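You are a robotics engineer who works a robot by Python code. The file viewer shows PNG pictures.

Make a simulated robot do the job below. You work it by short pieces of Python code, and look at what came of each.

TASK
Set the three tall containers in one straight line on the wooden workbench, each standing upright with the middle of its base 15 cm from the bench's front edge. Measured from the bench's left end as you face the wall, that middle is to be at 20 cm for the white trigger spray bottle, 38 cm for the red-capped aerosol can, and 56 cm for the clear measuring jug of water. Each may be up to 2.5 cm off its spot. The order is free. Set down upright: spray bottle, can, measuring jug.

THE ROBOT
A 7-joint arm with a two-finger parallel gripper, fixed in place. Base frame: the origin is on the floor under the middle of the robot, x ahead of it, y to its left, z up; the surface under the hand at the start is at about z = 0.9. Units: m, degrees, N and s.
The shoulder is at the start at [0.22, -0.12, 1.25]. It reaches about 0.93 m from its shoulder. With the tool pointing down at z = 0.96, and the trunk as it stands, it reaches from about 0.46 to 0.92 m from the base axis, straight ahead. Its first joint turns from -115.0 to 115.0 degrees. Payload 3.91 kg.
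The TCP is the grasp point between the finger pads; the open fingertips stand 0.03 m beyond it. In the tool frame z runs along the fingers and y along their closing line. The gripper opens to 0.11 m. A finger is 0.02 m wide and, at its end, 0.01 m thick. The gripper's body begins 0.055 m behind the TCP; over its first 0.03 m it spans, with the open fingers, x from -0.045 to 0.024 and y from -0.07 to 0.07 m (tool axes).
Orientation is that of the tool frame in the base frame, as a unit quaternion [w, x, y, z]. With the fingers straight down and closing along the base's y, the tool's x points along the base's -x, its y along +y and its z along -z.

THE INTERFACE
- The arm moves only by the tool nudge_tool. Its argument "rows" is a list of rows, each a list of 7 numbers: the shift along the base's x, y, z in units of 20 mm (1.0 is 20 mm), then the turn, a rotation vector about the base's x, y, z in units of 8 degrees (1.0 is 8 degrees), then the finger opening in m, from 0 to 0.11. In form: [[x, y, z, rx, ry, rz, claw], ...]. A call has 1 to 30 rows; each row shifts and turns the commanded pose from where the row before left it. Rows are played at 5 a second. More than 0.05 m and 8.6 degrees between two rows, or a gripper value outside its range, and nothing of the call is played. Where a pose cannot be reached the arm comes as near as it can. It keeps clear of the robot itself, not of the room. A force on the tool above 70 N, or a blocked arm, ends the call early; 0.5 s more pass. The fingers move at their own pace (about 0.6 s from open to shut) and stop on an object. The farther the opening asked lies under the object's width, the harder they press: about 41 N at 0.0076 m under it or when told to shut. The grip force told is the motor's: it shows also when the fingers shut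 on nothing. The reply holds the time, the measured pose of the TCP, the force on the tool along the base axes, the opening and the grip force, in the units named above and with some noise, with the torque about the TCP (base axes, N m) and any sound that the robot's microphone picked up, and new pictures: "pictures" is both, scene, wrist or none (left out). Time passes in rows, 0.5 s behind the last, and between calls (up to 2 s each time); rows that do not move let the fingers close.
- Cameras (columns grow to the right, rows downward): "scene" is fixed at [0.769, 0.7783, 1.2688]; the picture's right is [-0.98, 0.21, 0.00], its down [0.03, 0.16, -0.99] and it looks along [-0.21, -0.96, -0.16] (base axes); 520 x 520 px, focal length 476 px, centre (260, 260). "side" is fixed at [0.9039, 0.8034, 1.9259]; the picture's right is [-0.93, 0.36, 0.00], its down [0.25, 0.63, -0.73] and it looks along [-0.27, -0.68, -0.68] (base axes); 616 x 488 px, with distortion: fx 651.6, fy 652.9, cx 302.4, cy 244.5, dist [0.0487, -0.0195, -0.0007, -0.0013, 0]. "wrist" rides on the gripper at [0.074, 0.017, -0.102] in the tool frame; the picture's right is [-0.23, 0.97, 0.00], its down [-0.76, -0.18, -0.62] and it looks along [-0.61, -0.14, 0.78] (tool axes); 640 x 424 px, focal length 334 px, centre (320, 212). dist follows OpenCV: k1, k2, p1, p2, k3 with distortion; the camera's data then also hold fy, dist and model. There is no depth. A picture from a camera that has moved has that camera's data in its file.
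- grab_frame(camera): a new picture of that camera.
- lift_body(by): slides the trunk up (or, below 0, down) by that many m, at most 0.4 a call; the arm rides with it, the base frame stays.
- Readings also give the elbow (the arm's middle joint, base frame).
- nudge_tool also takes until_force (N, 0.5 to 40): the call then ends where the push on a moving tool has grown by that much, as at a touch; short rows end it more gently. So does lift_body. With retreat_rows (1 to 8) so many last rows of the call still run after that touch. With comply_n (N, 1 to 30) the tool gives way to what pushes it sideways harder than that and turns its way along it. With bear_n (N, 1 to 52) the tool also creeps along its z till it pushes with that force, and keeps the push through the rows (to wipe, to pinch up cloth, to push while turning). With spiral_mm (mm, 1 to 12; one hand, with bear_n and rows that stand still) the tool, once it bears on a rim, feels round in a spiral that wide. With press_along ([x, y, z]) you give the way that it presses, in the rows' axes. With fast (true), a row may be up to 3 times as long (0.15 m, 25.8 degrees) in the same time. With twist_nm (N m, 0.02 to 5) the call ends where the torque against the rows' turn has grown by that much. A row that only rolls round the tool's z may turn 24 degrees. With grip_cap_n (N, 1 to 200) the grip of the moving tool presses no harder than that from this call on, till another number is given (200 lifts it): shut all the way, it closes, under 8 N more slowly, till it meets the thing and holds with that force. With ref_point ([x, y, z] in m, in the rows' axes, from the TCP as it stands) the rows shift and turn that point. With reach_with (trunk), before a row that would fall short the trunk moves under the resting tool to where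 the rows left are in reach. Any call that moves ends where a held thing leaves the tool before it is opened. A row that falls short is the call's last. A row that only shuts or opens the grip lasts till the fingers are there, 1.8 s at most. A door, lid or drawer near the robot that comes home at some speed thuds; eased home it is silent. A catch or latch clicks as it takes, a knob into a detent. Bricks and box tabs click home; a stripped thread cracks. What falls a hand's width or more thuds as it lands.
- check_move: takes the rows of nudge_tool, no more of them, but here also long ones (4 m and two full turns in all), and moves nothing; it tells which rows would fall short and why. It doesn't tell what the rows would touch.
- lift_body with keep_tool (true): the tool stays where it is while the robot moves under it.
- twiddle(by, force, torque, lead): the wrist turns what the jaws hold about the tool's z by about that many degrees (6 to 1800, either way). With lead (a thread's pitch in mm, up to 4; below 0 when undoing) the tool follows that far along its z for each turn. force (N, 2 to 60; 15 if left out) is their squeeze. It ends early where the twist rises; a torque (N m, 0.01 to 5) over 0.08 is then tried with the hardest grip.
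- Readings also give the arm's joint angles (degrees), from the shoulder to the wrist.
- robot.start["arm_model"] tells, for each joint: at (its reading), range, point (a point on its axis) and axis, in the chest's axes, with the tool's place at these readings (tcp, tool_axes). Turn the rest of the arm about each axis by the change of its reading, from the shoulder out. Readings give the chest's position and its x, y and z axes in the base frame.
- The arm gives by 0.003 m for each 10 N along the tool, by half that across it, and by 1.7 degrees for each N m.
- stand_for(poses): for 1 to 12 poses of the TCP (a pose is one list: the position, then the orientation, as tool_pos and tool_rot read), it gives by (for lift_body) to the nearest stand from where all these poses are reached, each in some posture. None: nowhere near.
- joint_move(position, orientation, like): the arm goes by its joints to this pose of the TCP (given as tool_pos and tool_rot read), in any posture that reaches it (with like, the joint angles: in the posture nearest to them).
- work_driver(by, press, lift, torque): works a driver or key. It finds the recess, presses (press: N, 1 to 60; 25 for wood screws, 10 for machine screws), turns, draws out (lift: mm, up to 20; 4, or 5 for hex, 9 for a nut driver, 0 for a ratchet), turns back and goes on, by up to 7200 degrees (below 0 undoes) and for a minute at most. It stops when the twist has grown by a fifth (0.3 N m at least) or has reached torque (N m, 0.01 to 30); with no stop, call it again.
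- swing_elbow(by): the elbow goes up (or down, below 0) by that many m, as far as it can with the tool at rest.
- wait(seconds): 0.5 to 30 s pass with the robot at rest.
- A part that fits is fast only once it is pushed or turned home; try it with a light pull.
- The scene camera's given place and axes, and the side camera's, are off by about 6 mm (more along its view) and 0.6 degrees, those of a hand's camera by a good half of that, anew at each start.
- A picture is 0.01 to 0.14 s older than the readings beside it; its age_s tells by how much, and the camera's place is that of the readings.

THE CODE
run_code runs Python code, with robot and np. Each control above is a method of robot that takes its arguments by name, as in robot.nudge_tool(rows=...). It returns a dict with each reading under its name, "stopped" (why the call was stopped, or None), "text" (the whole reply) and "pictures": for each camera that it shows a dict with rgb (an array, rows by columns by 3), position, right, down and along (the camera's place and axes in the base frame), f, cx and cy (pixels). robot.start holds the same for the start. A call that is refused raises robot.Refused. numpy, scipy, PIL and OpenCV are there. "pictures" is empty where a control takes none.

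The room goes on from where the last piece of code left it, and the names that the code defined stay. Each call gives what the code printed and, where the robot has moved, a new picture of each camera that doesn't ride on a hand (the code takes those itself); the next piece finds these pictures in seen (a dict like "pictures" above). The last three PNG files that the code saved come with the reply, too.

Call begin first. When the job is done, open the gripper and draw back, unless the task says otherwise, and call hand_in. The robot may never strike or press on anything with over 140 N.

Request:
begin()

```text
The code runs in /workdir/runs/start0.
clock: 0.0
tool_pos: [0.6083, -0.2754, 1.196]
tool_rot: [0.0, 0.0, 1.0, 0.0]
contact_force: [0.5, 0.0, -0.8]
torque: [0.0, 0.0, -0.04]
finger_gap: 0.1098
grip_force: 0.1
joint angles: [21.0, 16.4, -0.9, 116.8, 0.4, 46.9, -22.2]
elbow: [0.3532, -0.1752, 1.6042]
trunk travel left (down, up): [-0.825, 0.165]
chest position: [0.2204, -0.0007, 1.2496]
chest axes: [[1.0, 0.0, -0.0009], [0.0, 1.0, 0.0007], [0.0009, -0.0007, 1.0]]
at 0 s; pictures: scene, side
```

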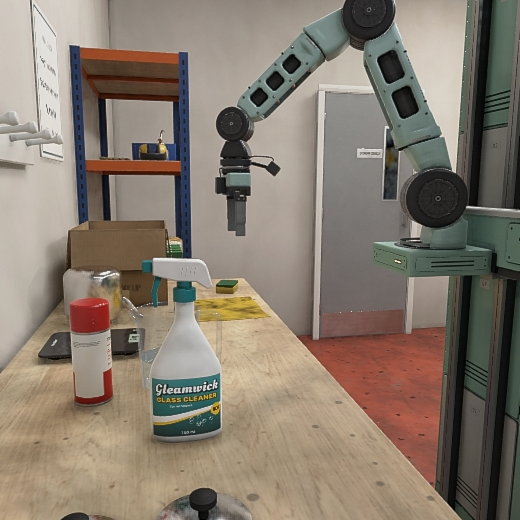

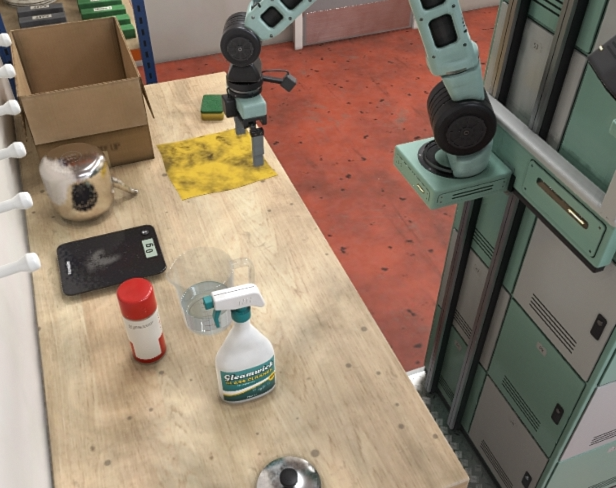

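```python
from PIL import Image
import json
s=robot.start
for k,v in s.items():
    if k!='pictures': print(k, v)
for k,p in s['pictures'].items():
    print(k,{a:b for a,b in p.items() if a!='rgb'})
r=robot.grab_frame(camera='wrist')
print(r.keys())
p=r['pictures']['wrist']
print({a:b for a,b in p.items() if a!='rgb'})
Image.fromarray(p['rgb']).resize((1280,848),Image.LANCZOS).save('w.png')
Image.fromarray(s['pictures']['scene']['rgb']).resize((1040,1040),Image.LANCZOS).save('sc.png')
Image.fromarray(s['pictures']['side']['rgb']).resize((1232,976),Image.LANCZOS).save('si.png')
```

```text
stopped None
text clock: 0.0
tool_pos: [0.6083, -0.2754, 1.196]
tool_rot: [0.0, 0.0, 1.0, 0.0]
contact_force: [0.5, 0.0, -0.8]
torque: [0.0, 0.0, -0.04]
finger_gap: 0.1098
grip_force: 0.1
joint angles: [21.0, 16.4, -0.9, 116.8, 0.4, 46.9, -22.2]
elbow: [0.3532, -0.1752, 1.6042]
trunk travel left (down, up): [-0.825, 0.165]
chest position: [0.2204, -0.0007, 1.2496]
chest axes: [[1.0, 0.0, -0.0009], [0.0, 1.0, 0.0007], [0.0009, -0.0007, 1.0]]
clock 0.0
tool_pos [0.6083, -0.2754, 1.196]
tool_rot [0.0, 0.0, 1.0, 0.0]
contact_force [0.5, 0.0, -0.8]
torque [0.0, 0.0, -0.04]
finger_gap 0.1098
grip_force 0.1
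joint angles [21.0, 16.4, -0.9, 116.8, 0.4, 46.9, -22.2]
elbow [0.3532, -0.1752, 1.6042]
trunk travel left (down, up) [-0.825, 0.165]
chest position [0.2204, -0.0007, 1.2496]
chest axes [[1.0, 0.0, -0.0009], [0.0, 1.0, 0.0007], [0.0009, -0.0007, 1.0]]
arm_model {'at': [21.05, 16.37, -0.92, 116.76, 0.36, 46.88, -22.19], 'range': [[-112.0, 112.0], [-18.0, 155.0], [-147.0, 147.0], [2.0, 147.0], [-164.0, 164.0], [-115.0, 115.0], [-172.0, 172.0]], 'point': [[-0.001, -0.1192, -0.0995], [-0.0011, -0.1191, 0.0005], [0.0289, -0.1306, 0.1104], [0.1328, -0.1712, 0.3561], [0.2302, -0.2106, 0.3099], [0.3858, -0.2741, 0.1528], [0.3859, -0.2742, 0.0828]], 'axis': [[0.0009, -0.0007, -1.0], [0.3591, 0.9333, -0.0003], [0.2622, -0.1005, 0.9598], [0.3735, 0.9276, -0.0049], [0.6764, -0.276, -0.6828], [0.3775, 0.926, -0.0002], [0.0008, -0.0006, -1.0]], 'slides': [False, False, False, False, False, False, False], 'tcp': [0.386, -0.2742, -0.0522], 'tool_axes': [[-1.0, -0.0001, -0.0008], [-0.0001, 1.0, -0.0006], [0.0008, -0.0006, -1.0]]}
scene {'position': array([0.769 , 0.7783, 1.2688]), 'right': array([-0.9772,  0.2125,  0.    ]), 'down': array([ 0.0348,  0.1602, -0.9865]), 'along': array([-0.2096, -0.9639, -0.1639]), 'f': 475.7, 'cx': 260.0, 'cy': 260.0, 'age_s': 0.058}
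wrist {'position': array([ 0.5345, -0.2582,  1.2979]), 'right': array([ 2.275e-01,  9.738e-01, -2.000e-04]), 'down': array([ 0.7634, -0.1782,  0.6209]), 'along': array([ 0.6045, -0.1414, -0.7839]), 'f': 333.6, 'cx': 320.0, 'cy': 212.0, 'age_s': 0.051}
side {'position': array([0.9039, 0.8034, 1.9259]), 'right': array([-0.9322,  0.362 ,  0.    ]), 'down': array([ 0.2465,  0.6346, -0.7325]), 'along': array([-0.2652, -0.6828, -0.6808]), 'f': 651.6, 'cx': 302.4, 'cy': 244.5, 'fy': 652.9, 'dist': array([ 0.0487, -0.0195, -0.0007, -0.0013,  0.    ]), 'model': 'radial', 'age_s': 0.06}
dict_keys(['stopped', 'text', 'taken', 'pictures'])
{'position': array([ 0.5345, -0.2582,  1.2979]), 'right': array([ 2.275e-01,  9.738e-01, -2.000e-04]), 'down': array([ 0.7634, -0.1782,  0.6209]), 'along': array([ 0.6045, -0.1414, -0.7839]), 'f': 333.6, 'cx': 320.0, 'cy': 212.0, 'age_s': 0.051}
at 0 s; pictures: w.png, sc.png, si.png
```

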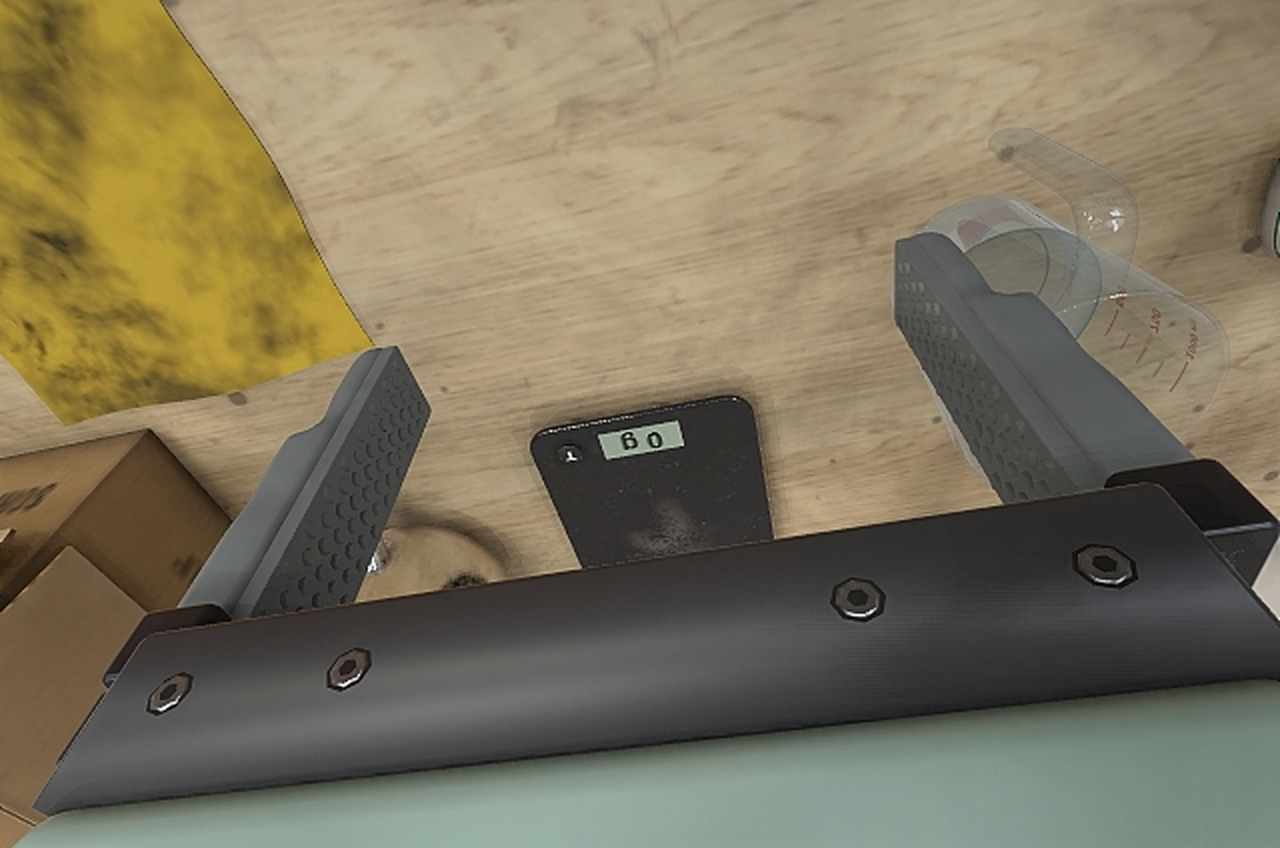

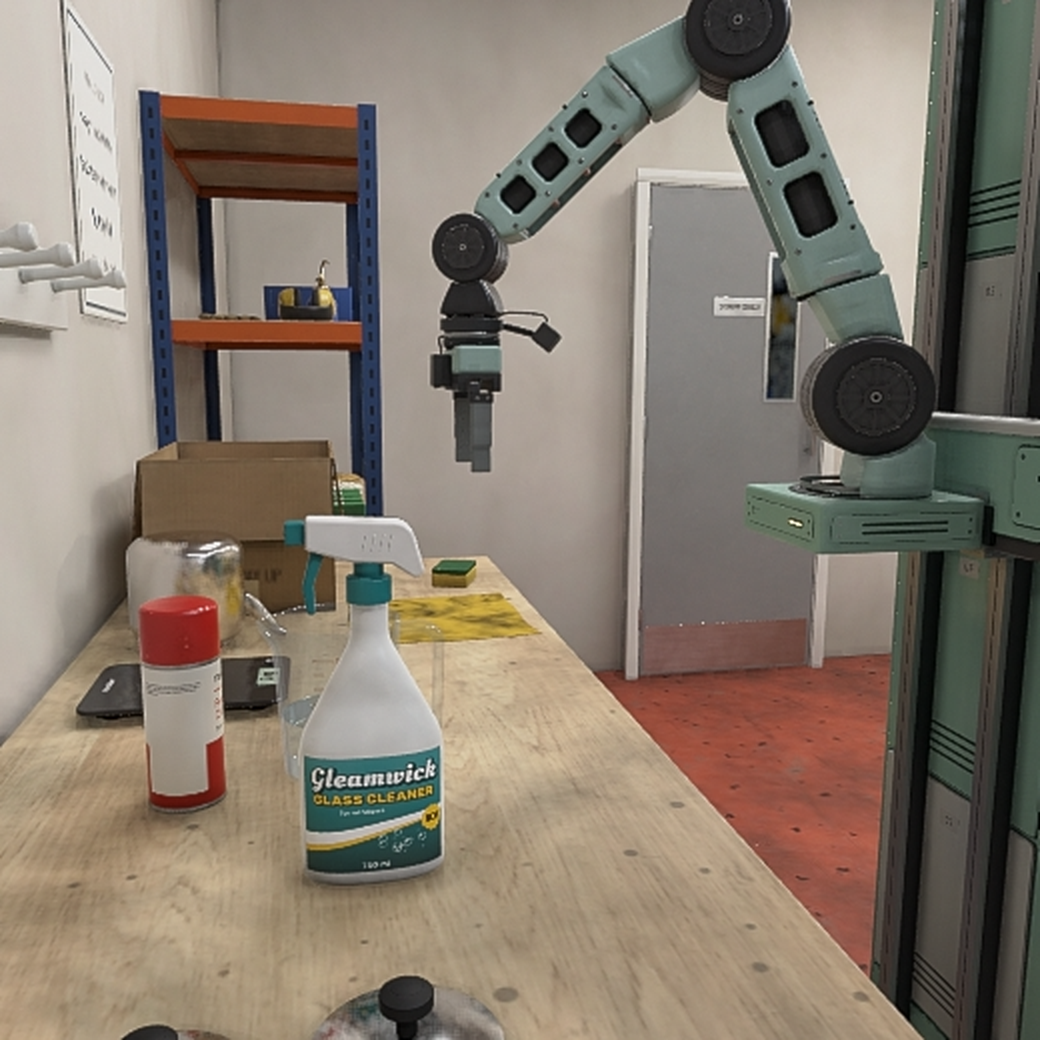

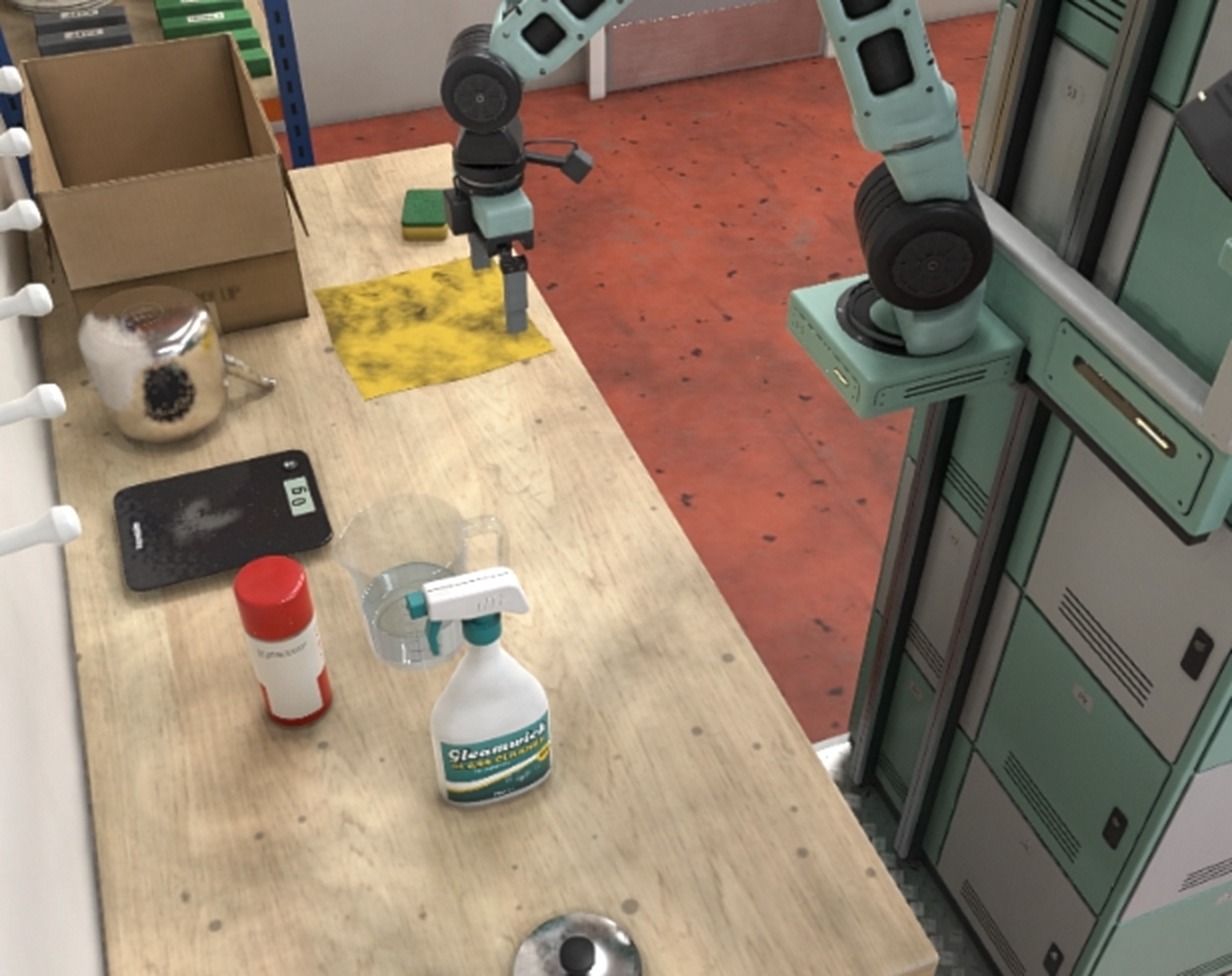

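```python
import cv2
from scipy.spatial.transform import Rotation as R
def ray(p,u,v):
    if 'dist' in p:
        K=np.array([[p['f'],0,p['cx']],[0,p.get('fy',p['f']),p['cy']],[0,0,1]])
        x,y=cv2.undistortPoints(np.array([[[u,v]]],float),K,np.array(p['dist']))[0,0]
    else:
        x,y=(u-p['cx'])/p['f'],(v-p['cy'])/p['f']
    d=np.array(p['along'])+x*np.array(p['right'])+y*np.array(p['down'])
    return np.array(p['position']),d/np.linalg.norm(d)
def onz(p,u,v,z=0.9):
    o,d=ray(p,u,v); return o+d*(z-o[2])/d[2]
def proj(p,X):
    X=np.array(X,float)-np.array(p['position'])
    x,y,z=X@p['right'],X@p['down'],X@p['along']
    x/=z;y/=z
    if 'dist' in p:
        k1,k2,p1,p2,k3=p['dist']; r2=x*x+y*y; s=1+k1*r2+k2*r2*r2+k3*r2**3
        x,y=x*s+2*p1*x*y+p2*(r2+2*x*x), y*s+p1*(r2+2*y*y)+2*p2*x*y
    return np.array([p['cx']+p['f']*x,p['cy']+p.get('fy',p['f'])*y])
def tri(*obs):
    A=np.zeros((3,3));b=np.zeros(3);rs=[]
    for p,u,v in obs:
        o,d=ray(p,u,v);M=np.eye(3)-np.outer(d,d);A+=M;b+=M@o;rs.append((o,M))
    X=np.linalg.solve(A,b)
    return X,[round(float(np.linalg.norm(M@(X-o))),4) for o,M in rs]
np.set_printoptions(precision=4,suppress=True)
SC=s['pictures']['scene'];SI=s['pictures']['side'];W0=p
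print('far corner',tri((SC,486/2,557/2),(SI,450/2,144/2)))
print('cloth corner',tri((SC,541/2,633/2),(SI,553/2,350/2)))
print('knot',tri((SC,506/2,994/2),(SI,629/2,906/2)))
print('knot2',tri((SC,677/2,804/2),(SI,727/2,658/2)))
print('knot3',tri((SC,760/2,967/2),(SI,803/2,852/2)))
print('can top',tri((SC,179/2,603/2),(SI,271/2,577/2)))
print('lid knob',tri((SC,407/2,990/2),(SI,578/2,950/2)))
print('nozzle',tri((SC,286/2,533/2),(SI,409/2,605/2)))
print('neck',tri((SC,369/2,590/2),(SI,482/2,628/2)))
for u,v in [(938,962),(830,780),(700,570),(560,345),(450,144)]: print('edge si',onz(SI,u/2,v/2))
for u,v in [(920,1040),(600,675),(486,557)]: print('edge sc',onz(SC,u/2,v/2))
for u,v in [(105,970),(60,500)]: print('back',onz(SI,u/2,v/2))
print('jug',onz(SI,412/2,630/2),'bottle',onz(SI,492/2,775/2),'can',onz(SI,297/2,698/2))
```

```text
far corner (array([ 0.4272, -1.1285,  0.8691]), [0.0006, 0.0006])
cloth corner (array([ 0.4581, -0.5249,  0.8787]), [0.0038, 0.0038])
knot (array([0.6692, 0.2654, 0.8895]), [0.0031, 0.0031])
knot2 (array([0.4716, 0.0446, 0.887 ]), [0.0027, 0.0027])
knot3 (array([0.5055, 0.2739, 0.89  ]), [0.0019, 0.0019])
can top (array([ 0.889 , -0.0629,  1.0633]), [0.0022, 0.0022])
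lid knob (array([0.732 , 0.3077, 0.9314]), [0.0026, 0.0026])
nozzle (array([0.793 , 0.0928, 1.1483]), [0.0029, 0.0029])
neck (array([0.7368, 0.1007, 1.1056]), [0.0035, 0.0035])
edge si [0.4548 0.4094 0.9   ]
edge si [0.4526 0.2205 0.9   ]
edge si [ 0.4547 -0.0682  0.9   ]
edge si [ 0.4588 -0.5046  0.9   ]
edge si [ 0.4418 -1.072   0.9   ]
edge sc [0.4535 0.3655 0.9   ]
edge sc [ 0.444  -0.2668  0.9   ]
edge sc [ 0.453  -0.9817  0.9   ]
back [1.0959 0.1659 0.9   ]
back [ 1.0875 -0.4321  0.9   ]
jug [ 0.7675 -0.0984  0.9   ] bottle [0.7442 0.1014 0.9   ] can [ 0.8952 -0.0542  0.9   ]
at 0 s; pictures: none, as the robot has not moved
```

```python
def q2R(q): return R.from_quat([q[1],q[2],q[3],q[0]])
def R2q(r):
    q=r.as_quat(); return [q[3],q[0],q[1],q[2]]
ST={'pos':np.array(s['tool_pos']),'rot':q2R(s['tool_rot']),'claw':0.11}
def upd(r):
    ST['pos']=np.array(r['tool_pos']);ST['rot']=q2R(r['tool_rot']);ST['last']=r
def show(r):
    print('t',r['clock'],'pos',r['tool_pos'],'rot',r['tool_rot'],'F',r['contact_force'],'T',r['torque'],'gap',r['finger_gap'],'grip',r['grip_force'],'stop',r['stopped'])
    print('  joints',r['joint angles'],'elbow',r['elbow'],'trunk',r['trunk travel left (down, up)'])
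    known=set(s.keys())|{'pictures'}
    for k in r:
        if k not in known: print('  ',k,r[k])
def mkrows(pos=None,rot=None,claw=None,step=0.02,astep=5,ease=True,p0=None,r0=None):
    p0=ST['pos'] if p0 is None else np.array(p0); r0=ST['rot'] if r0 is None else r0
    dp=np.zeros(3) if pos is None else np.array(pos)-p0
    dr=np.zeros(3) if rot is None else np.degrees((rot*r0.inv()).as_rotvec())
    c=ST['claw'] if claw is None else claw
    n=max(np.linalg.norm(dp)/step,np.linalg.norm(dr)/astep,1e-3)
    if ease and n>1.5:
        N=int(np.ceil(n))+3
        w=np.array([min(1,(i+1)/4,(N-i)/4) for i in range(N)]);w/=w.sum()
    else:
        N=int(np.ceil(n));w=np.ones(N)/N
    return [list(map(float,np.r_[dp*k/0.02,dr*k/8,c])) for k in w]
def play(rows,quiet=False,**kw):
    for i in range(0,len(rows),30):
        r=robot.nudge_tool(rows=rows[i:i+30],**kw);upd(r)
        if r['stopped']: break
    ST['claw']=rows[-1][6]
    if not quiet: show(r)
    return r
def goto(pos=None,rot=None,claw=None,step=0.02,astep=5,ease=True,quiet=False,**kw):
    return play(mkrows(pos,rot,claw,step,astep,ease),quiet,**kw)
def check(pos=None,rot=None):
    rows=mkrows(pos,rot,None,0.04,8,False)
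    if len(rows)>30:
        rows=mkrows(pos,rot,None,0.08,16,False)
    r=robot.check_move(rows=rows);print(r['text']);return r
VIEWS={}
def snap(name,cam='wrist',scale=2,save=True):
    p=robot.grab_frame(camera=cam)['pictures'][cam];VIEWS[name]=p
    if save:
        im=Image.fromarray(p['rgb']);im.resize((im.width*scale,im.height*scale),Image.LANCZOS).save(name+'.png')
    return p
def crop(p,box,name,scale=4,pts=()):
    im=Image.fromarray(p['rgb']).crop(box);im=im.resize((im.width*scale,im.height*scale),Image.BICUBIC)
    a=np.array(im)
    for X in pts:
        u,v=proj(p,X);cv2.circle(a,(int((u-box[0])*scale),int((v-box[1])*scale)),2,(255,0,255),-1)
    Image.fromarray(a).save(name+'.png')
DOWN=q2R([0,0,1,0])
r=robot.lift_body(by=0.15);upd(r);show(r)
check([0.55,0.0,1.38],R.from_euler('y',20,degrees=True)*DOWN)
```

```text
t 2.4 pos [0.6086, -0.2764, 1.3451] rot [-0.001, 0.0, 1.0, 0.001] F [-0.1, -0.3, 0.4] T [-0.03, -0.02, -0.01] gap 0.1098 grip 0.1 stop None
  joints [20.8, 16.4, -1.2, 116.7, 0.5, 47.0, -22.3] elbow [0.3529, -0.1736, 1.752] trunk [-0.975, 0.015]
every row is in reach
at 2 s; pictures: scene, side
```

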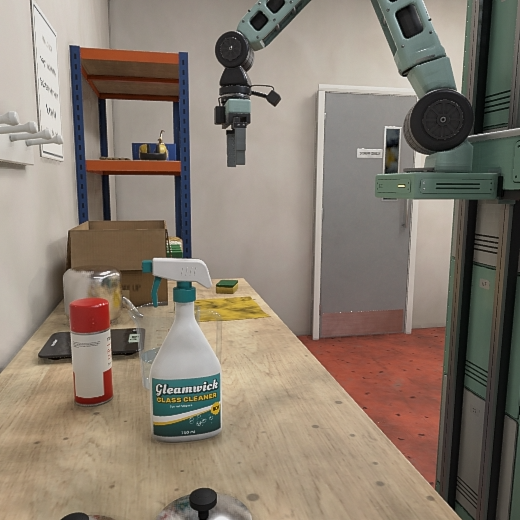

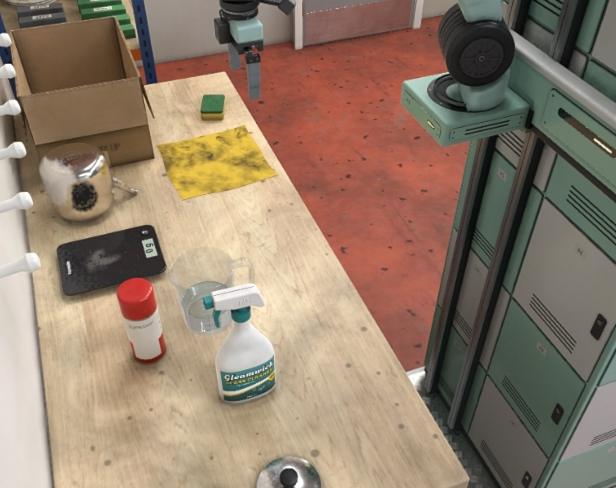

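```python
Ry=lambda a:R.from_euler('y',a,degrees=True)
Rz=lambda a:R.from_euler('z',a,degrees=True)
Rx=lambda a:R.from_euler('x',a,degrees=True)
goto([0.60,-0.02,1.35],DOWN,step=0.03)
snap('v1')
goto([0.56,0.25,1.35],Ry(20)*DOWN,step=0.03)
snap('v2')
```

```text
t 5.8 pos [0.5988, -0.019, 1.351] rot [-0.001, 0.0, 1.0, 0.001] F [-0.5, 0.8, 0.2] T [-0.04, -0.03, 0.03] gap 0.1098 grip 0.0 stop None
  joints [-6.7, 12.7, 9.3, 121.2, -2.7, 46.3, 17.7] elbow [0.3385, -0.1015, 1.762] trunk [-0.975, 0.015]
   joints allow a turn about the tool's z of [160.0, -250.0]
t 8.8 pos [0.5591, 0.251, 1.3511] rot [-0.17, 0.0, 0.986, -0.002] F [0.1, 0.5, -0.4] T [0.01, 0.0, -0.03] gap 0.1098 grip 0.0 stop None
  joints [-30.2, 35.0, 18.1, 88.4, 3.8, 71.7, 44.8] elbow [0.4276, 0.0132, 1.6918] trunk [-0.975, 0.015]
   joints allow a turn about the tool's z of [170.0, -270.0]
at 9 s; pictures: scene, side, v1.png, v2.png
```

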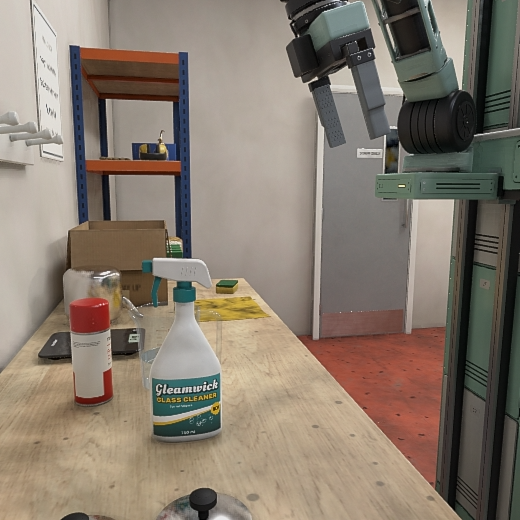

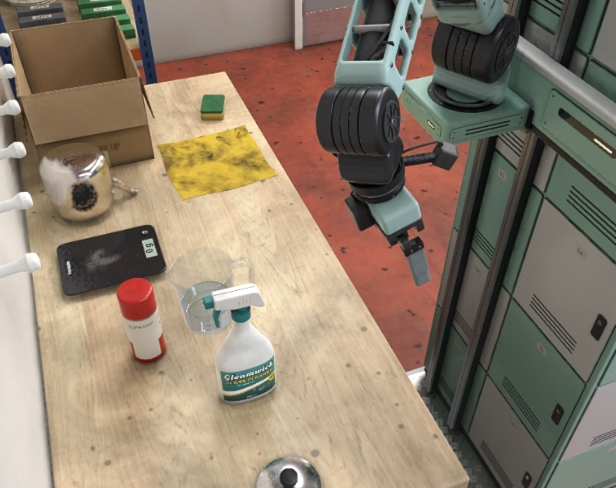

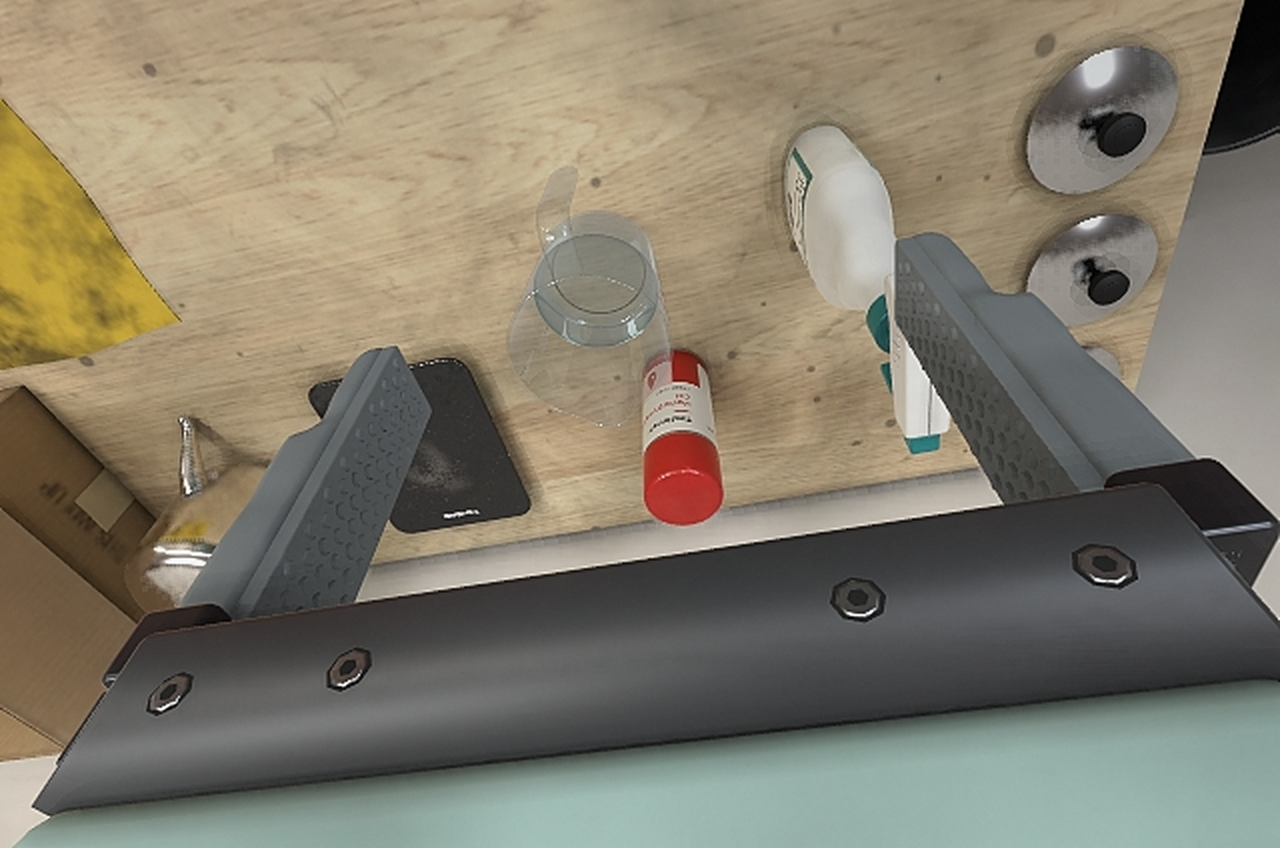

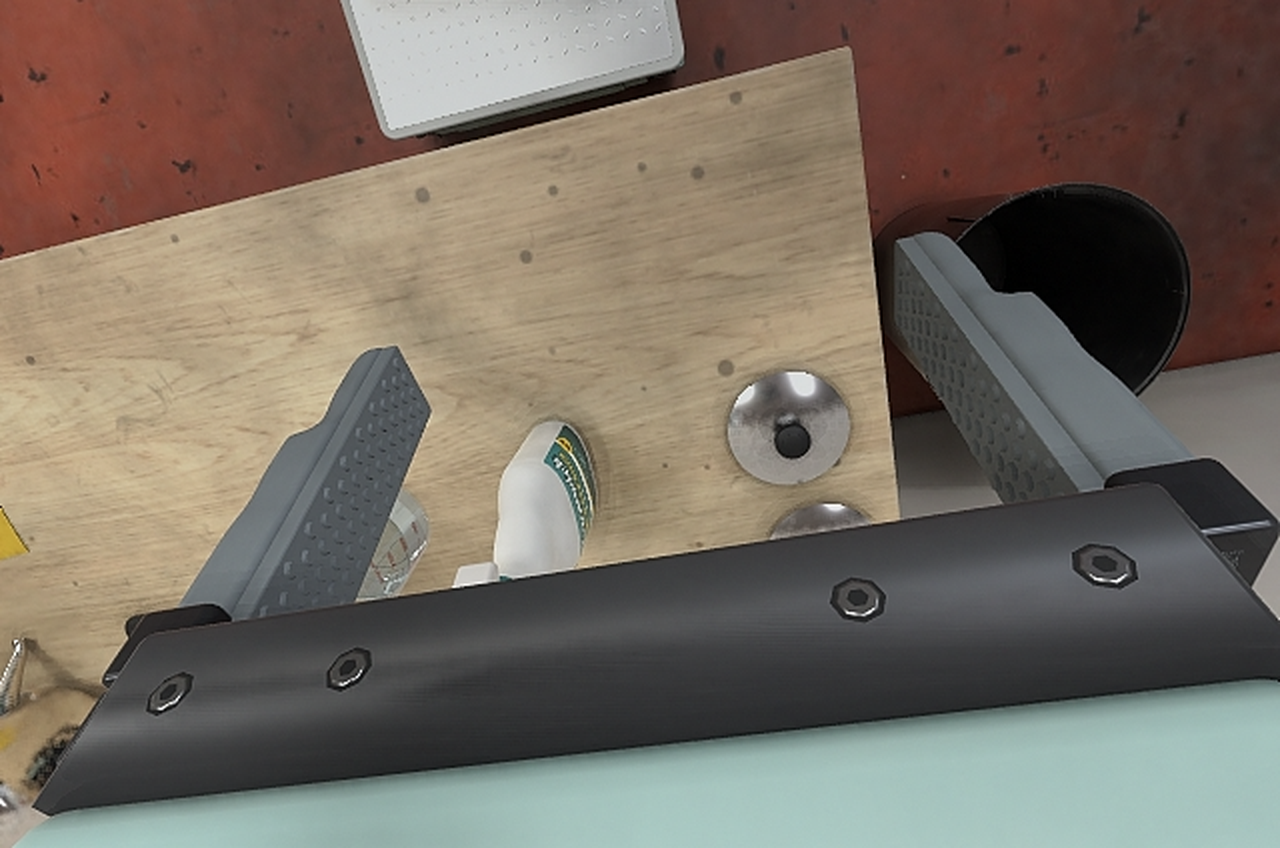

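```python
V1,V2=VIEWS['v1'],VIEWS['v2']
print('corner',onz(V2,850/2,46/2),onz(V2,850/2,46/2,0.89))
print('front',onz(V2,0,259/2),onz(V2,200,167/2))
print('left',onz(V2,900/2,515/2),onz(V1,1244/2,0),onz(V1,1137/2,388/2))
print('knot',tri((V1,1045/2,44/2),(V2,725/2,368/2)),tri((SC,506/2,994/2),(SI,629/2,906/2),(V1,1045/2,44/2),(V2,725/2,368/2)))
print('knot',tri((V1,150/2,69/2),(V2,30/2,360/2)))
print('knot',tri((V1,938/2,78/2),(V2,645/2,388/2)))
goto([0.74,0.12,1.35],Ry(20)*DOWN,step=0.03)
snap('v3')
goto([0.74,-0.12,1.35],Ry(20)*DOWN,step=0.03)
snap('v4')
```

```text
corner [0.4495 0.3988 0.9   ] [0.4482 0.401  0.89  ]
front [ 0.4479 -0.3558  0.9   ] [0.4547 0.0345 0.9   ]
left [0.8435 0.3994 0.9   ] [0.6772 0.3983 0.9   ] [1.0205 0.3997 0.9   ]
knot (array([0.6741, 0.2658, 0.9003]), [0.0001, 0.0001]) (array([0.6729, 0.2681, 0.8947]), [0.0062, 0.0006, 0.0026, 0.0035])
knot (array([ 0.5396, -0.3829,  0.8952]), [0.0003, 0.0003])
knot (array([0.6802, 0.1924, 0.896 ]), [0.0005, 0.0005])
t 11.4 pos [0.7395, 0.1199, 1.3485] rot [-0.175, -0.001, 0.985, 0.001] F [-0.5, 0.0, -0.1] T [0.0, 0.0, 0.04] gap 0.1098 grip 0.0 stop None
  joints [-15.6, 48.0, 13.0, 63.7, -1.0, 87.4, 26.0] elbow [0.5131, -0.0274, 1.6256] trunk [-0.975, 0.015]
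   joints allow a turn about the tool's z of [170.0, -230.0]
t 14.1 pos [0.7397, -0.1223, 1.3511] rot [-0.174, -0.001, 0.985, 0.001] F [0.8, 0.7, 0.3] T [0.02, 0.03, 0.0] gap 0.1098 grip 0.1 stop None
  joints [6.3, 40.0, 10.3, 78.3, -5.8, 82.3, 4.4] elbow [0.4915, -0.1433, 1.6652] trunk [-0.975, 0.015]
   joints allow a turn about the tool's z of [220.0, -220.0]
at 14 s; pictures: scene, side, v3.png, v4.png
```

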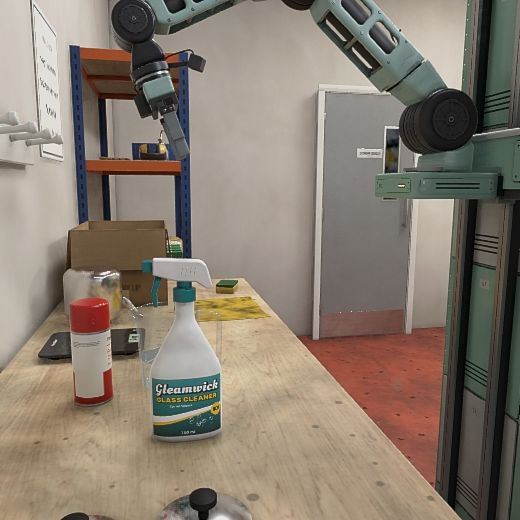

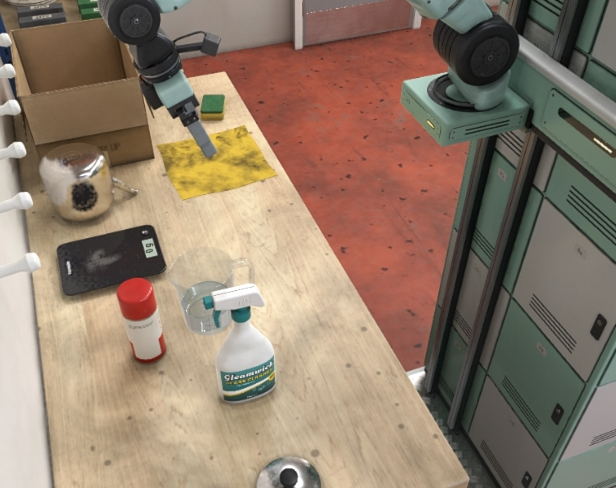

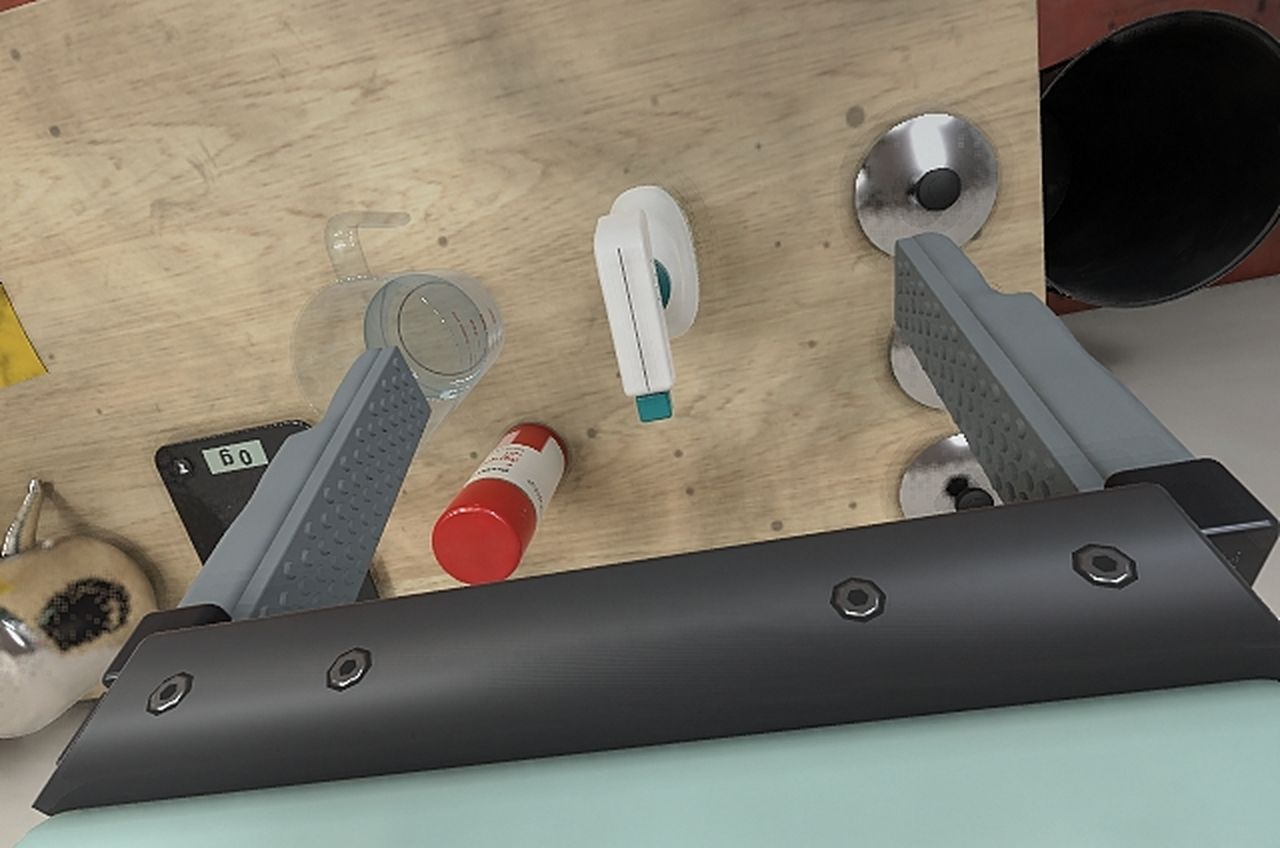

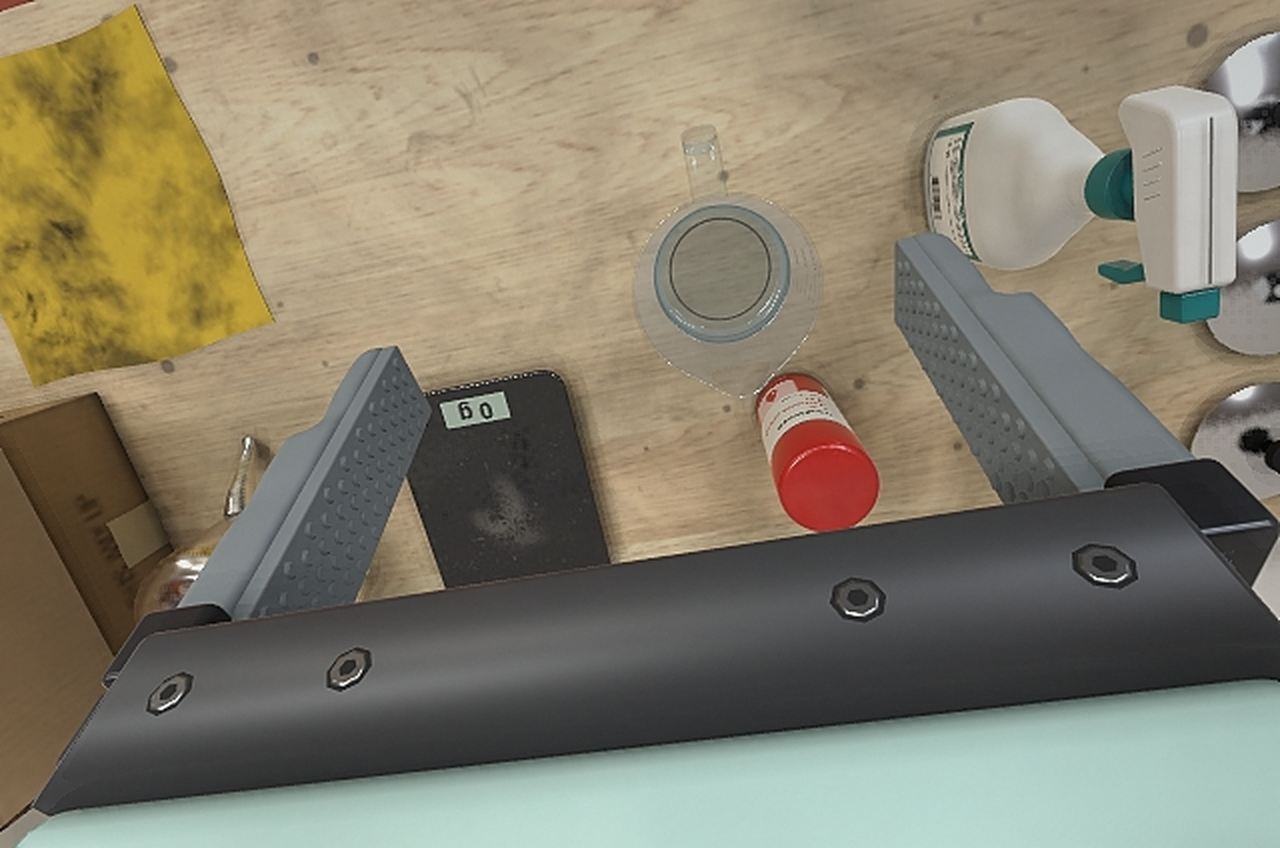

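```python
V3,V4=VIEWS['v3'],VIEWS['v4']
print('knot',tri((V1,1045/2,44/2),(V2,725/2,368/2),(V3,855/2,116/2),(V4,1197/2,35/2)))
print('knot',tri((V1,150/2,69/2),(V2,30/2,360/2),(V3,55/2,131/2),(V4,313/2,59/2)))
print('knot',tri((V1,595/2,182/2),(V3,443/2,241/2),(V4,723/2,176/2)))
print('can top',tri((V1,683/2,495/2),(V3,477/2,543/2),(V4,828/2,487/2)))
print('nozzle top front',tri((V1,925/2,451/2),(V3,656/2,419/2),(V4,1198/2,319/2)))
print('spout',tri((V1,603/2,426/2),(V4,745/2,397/2)))
print('handle bottom',tri((V1,567/2,170/2),(V3,405/2,218/2)))
crop(V4,(300,40,460,280),'c4',5)
crop(V1,(230,60,390,280),'c1',5)
crop(V3,(130,80,370,300),'c3',5)
```

```text
knot (array([0.6745, 0.2659, 0.9002]), [0.0005, 0.0003, 0.0006, 0.0014])
knot (array([ 0.5398, -0.3816,  0.8963]), [0.0005, 0.0005, 0.0004, 0.0011])
knot (array([ 0.6959, -0.0793,  0.8989]), [0.0007, 0.0007, 0.0009])
can top (array([ 0.8974, -0.0533,  1.0704]), [0.0006, 0.0014, 0.0012])
nozzle top front (array([0.8011, 0.0992, 1.166 ]), [0.0001, 0.0006, 0.0006])
spout (array([ 0.8323, -0.0987,  1.0514]), [0.0047, 0.0047])
handle bottom (array([ 0.6727, -0.094 ,  0.9274]), [0.0007, 0.0007])
at 14 s; pictures: c4.png, c1.png, c3.png
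```

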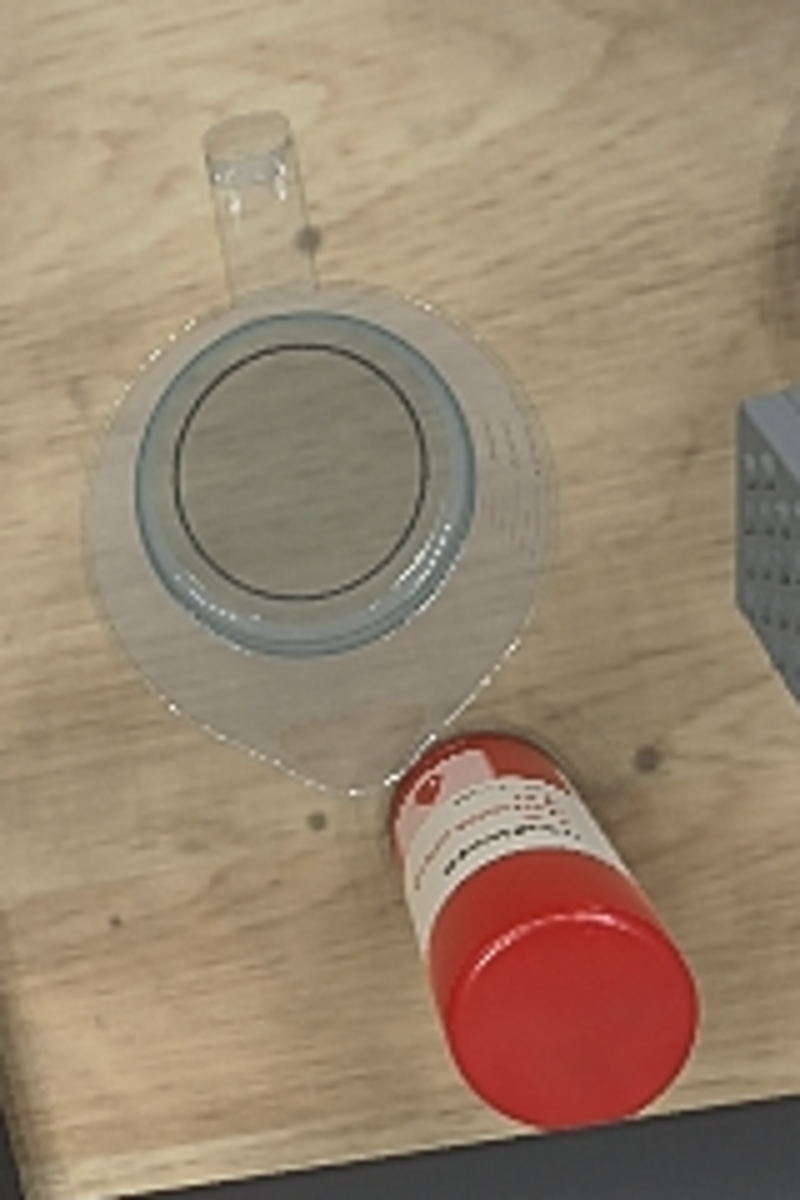

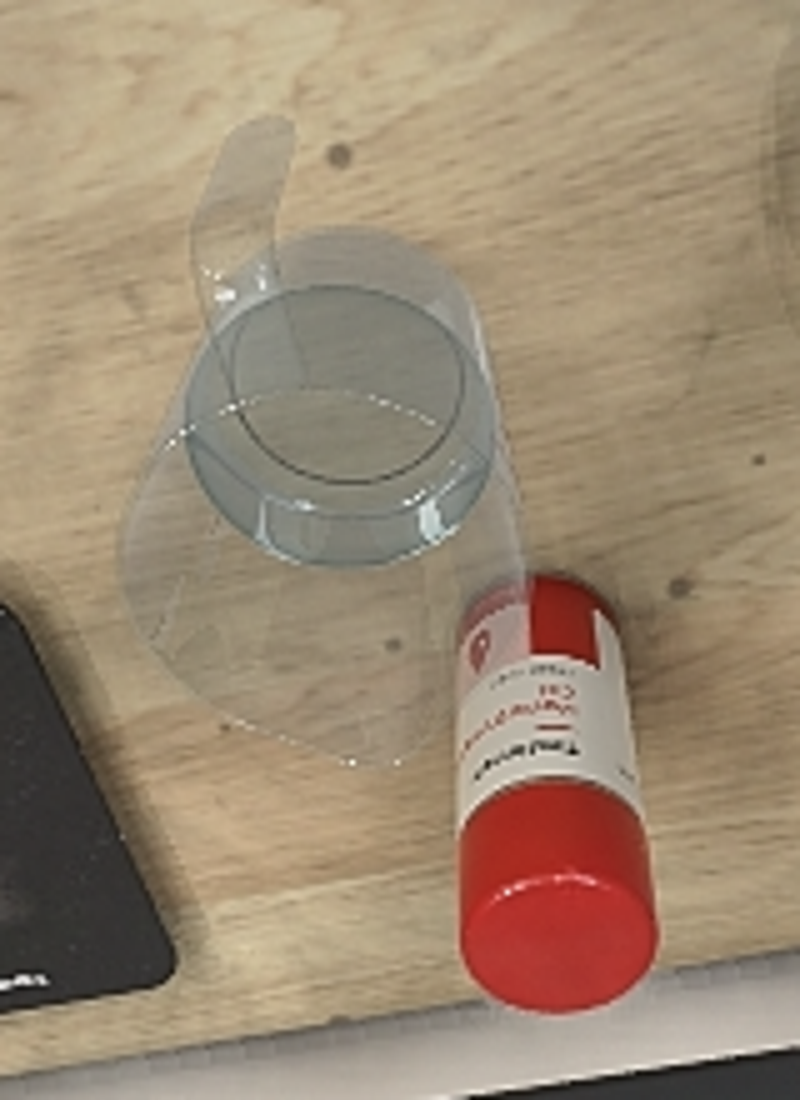

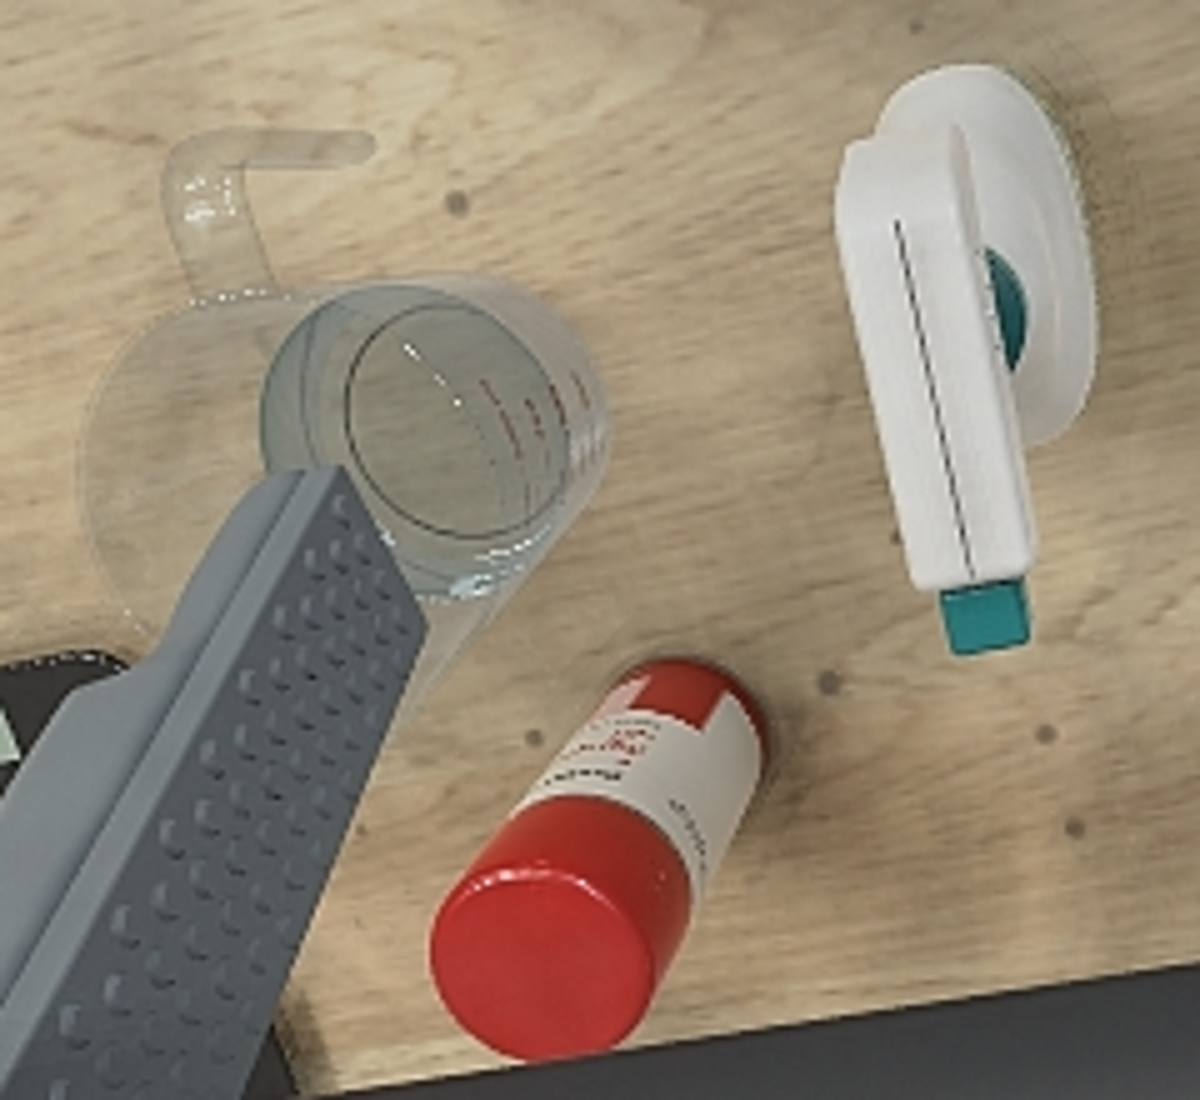

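```python
from scipy.optimize import least_squares
def fitcirc(obs,x0,zfix=None):
    def f(x):
        z=x[2] if zfix is None else zfix
        return [np.linalg.norm(onz(p,u,v,z)[:2]-x[:2])-x[3] for p,u,v in obs]+[0 if zfix is None else x[2]-zfix]
    r=least_squares(f,x0);return r.x,np.abs(r.fun).max()
def cp(p,box,sc,pts): return [(p,box[0]+u/sc,box[1]+v/sc) for u,v in pts]
b4=(300,40);b1=(230,60);b3=(130,80)
rim=cp(V4,b4,5,[(82,540),(120,392),(185,325),(320,279),(425,305),(520,385),(556,510),(520,645),(110,640)])+cp(V1,b1,5,[(117,560),(170,443),(235,405),(310,388),(430,422),(145,650)])+cp(V3,b3,5,[(77,470),(110,360),(170,308),(250,292),(125,610)])
print('rim',fitcirc(rim,[0.76,-0.1,1.04,0.058]))
base=cp(V4,b4,5,[(175,475),(300,345),(428,470),(300,599)])+cp(V1,b1,5,[(231,375),(350,483),(464,380)])+cp(V3,b3,5,[(346,410),(450,305),(470,537),(570,440)])
print('inner base',fitcirc(base,[0.76,-0.1,.9,0.04]))
wat=cp(V4,b4,5,[(135,490),(305,311),(476,480),(305,658)])+cp(V1,b1,5,[(185,420),(340,284),(497,425),(345,567)])+cp(V3,b3,5,[(260,420),(395,285),(440,602)])
print('water',fitcirc(wat,[0.76,-0.1,.95,0.05]))
can=cp(V4,b4,5,[(445,1020),(570,912),(699,1015),(570,1130)])+cp(V1,b1,5,[(462,945),(560,877),(658,935),(560,1013)])+cp(V3,b3,5,[(431,950),(535,870),(655,975),(550,1062)])
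print('can top',fitcirc(can,[0.9,-0.05,1.07,0.03]))
cap=cp(V4,b4,5,[(435,930),(470,875),(540,848),(610,868)])+cp(V1,b1,5,[(465,830),(500,790),(550,777),(620,795)])+cp(V3,b3,5,[(530,812),(590,797),(660,830),(690,890)])
print('cap low',fitcirc(cap,[0.9,-0.05,1.03,0.03]))
cb=cp(V4,b4,5,[(392,820),(420,760),(480,735),(550,757)])+cp(V1,b1,5,[(465,615),(540,576),(610,610)])+cp(V3,b3,5,[(630,675),(685,660),(750,695),(769,750)])
print('can base',fitcirc(cb,[0.9,-0.05,0.9,0.03],0.9))
for z in (1.02,1.03,1.04):
    print(z,'handle',[onz(V4,300+u/5,40+v/5,z) for u,v in [(207,165),(297,150),(231,303),(318,287)]])
print('head line',[onz(V3,130+u/5,80+v/5,1.171) for u,v in [(897,220),(972,578),(836,200),(965,180),(915,585),(1035,570)]])
crop(V4,(440,20,640,180),'c4',6)
crop(SC,(120,240,240,450),'c1',5)
crop(SI,(150,230,290,410),'c3',6)
```

```text
rim (array([ 0.7664, -0.0949,  1.0449,  0.0594]), np.float64(0.0013404801770819583))
inner base (array([ 0.7661, -0.0945,  0.9175,  0.0401]), np.float64(0.0010586377699904545))
water (array([ 0.7668, -0.0949,  0.9549,  0.0514]), np.float64(0.000728639366079524))
can top (array([ 0.8986, -0.0531,  1.0733,  0.0309]), np.float64(0.0022414540341326485))
cap low (array([ 0.8985, -0.0529,  1.0251,  0.0307]), np.float64(0.0005708167700462854))
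can base (array([ 0.8992, -0.0529,  0.9   ,  0.0313]), np.float64(0.001494793855992372))
1.02 handle [array([ 0.6759, -0.1053,  1.02  ]), array([ 0.6773, -0.0828,  1.02  ]), array([ 0.7093, -0.1056,  1.02  ]), array([ 0.7102, -0.0833,  1.02  ])]
1.03 handle [array([ 0.6765, -0.1052,  1.03  ]), array([ 0.678 , -0.0833,  1.03  ]), array([ 0.7092, -0.1055,  1.03  ]), array([ 0.7101, -0.0837,  1.03  ])]
1.04 handle [array([ 0.6772, -0.1052,  1.04  ]), array([ 0.6786, -0.0837,  1.04  ]), array([ 0.7091, -0.1055,  1.04  ]), array([ 0.71  , -0.0842,  1.04  ])]
head line [array([0.719 , 0.0999, 1.171 ]), array([0.785 , 0.0993, 1.171 ]), array([0.7136, 0.0902, 1.171 ]), array([0.715 , 0.1129, 1.171 ]), array([0.7843, 0.0885, 1.171 ]), array([0.7857, 0.1111, 1.171 ])]
at 14 s; pictures: c4.png, c1.png, c3.png
```

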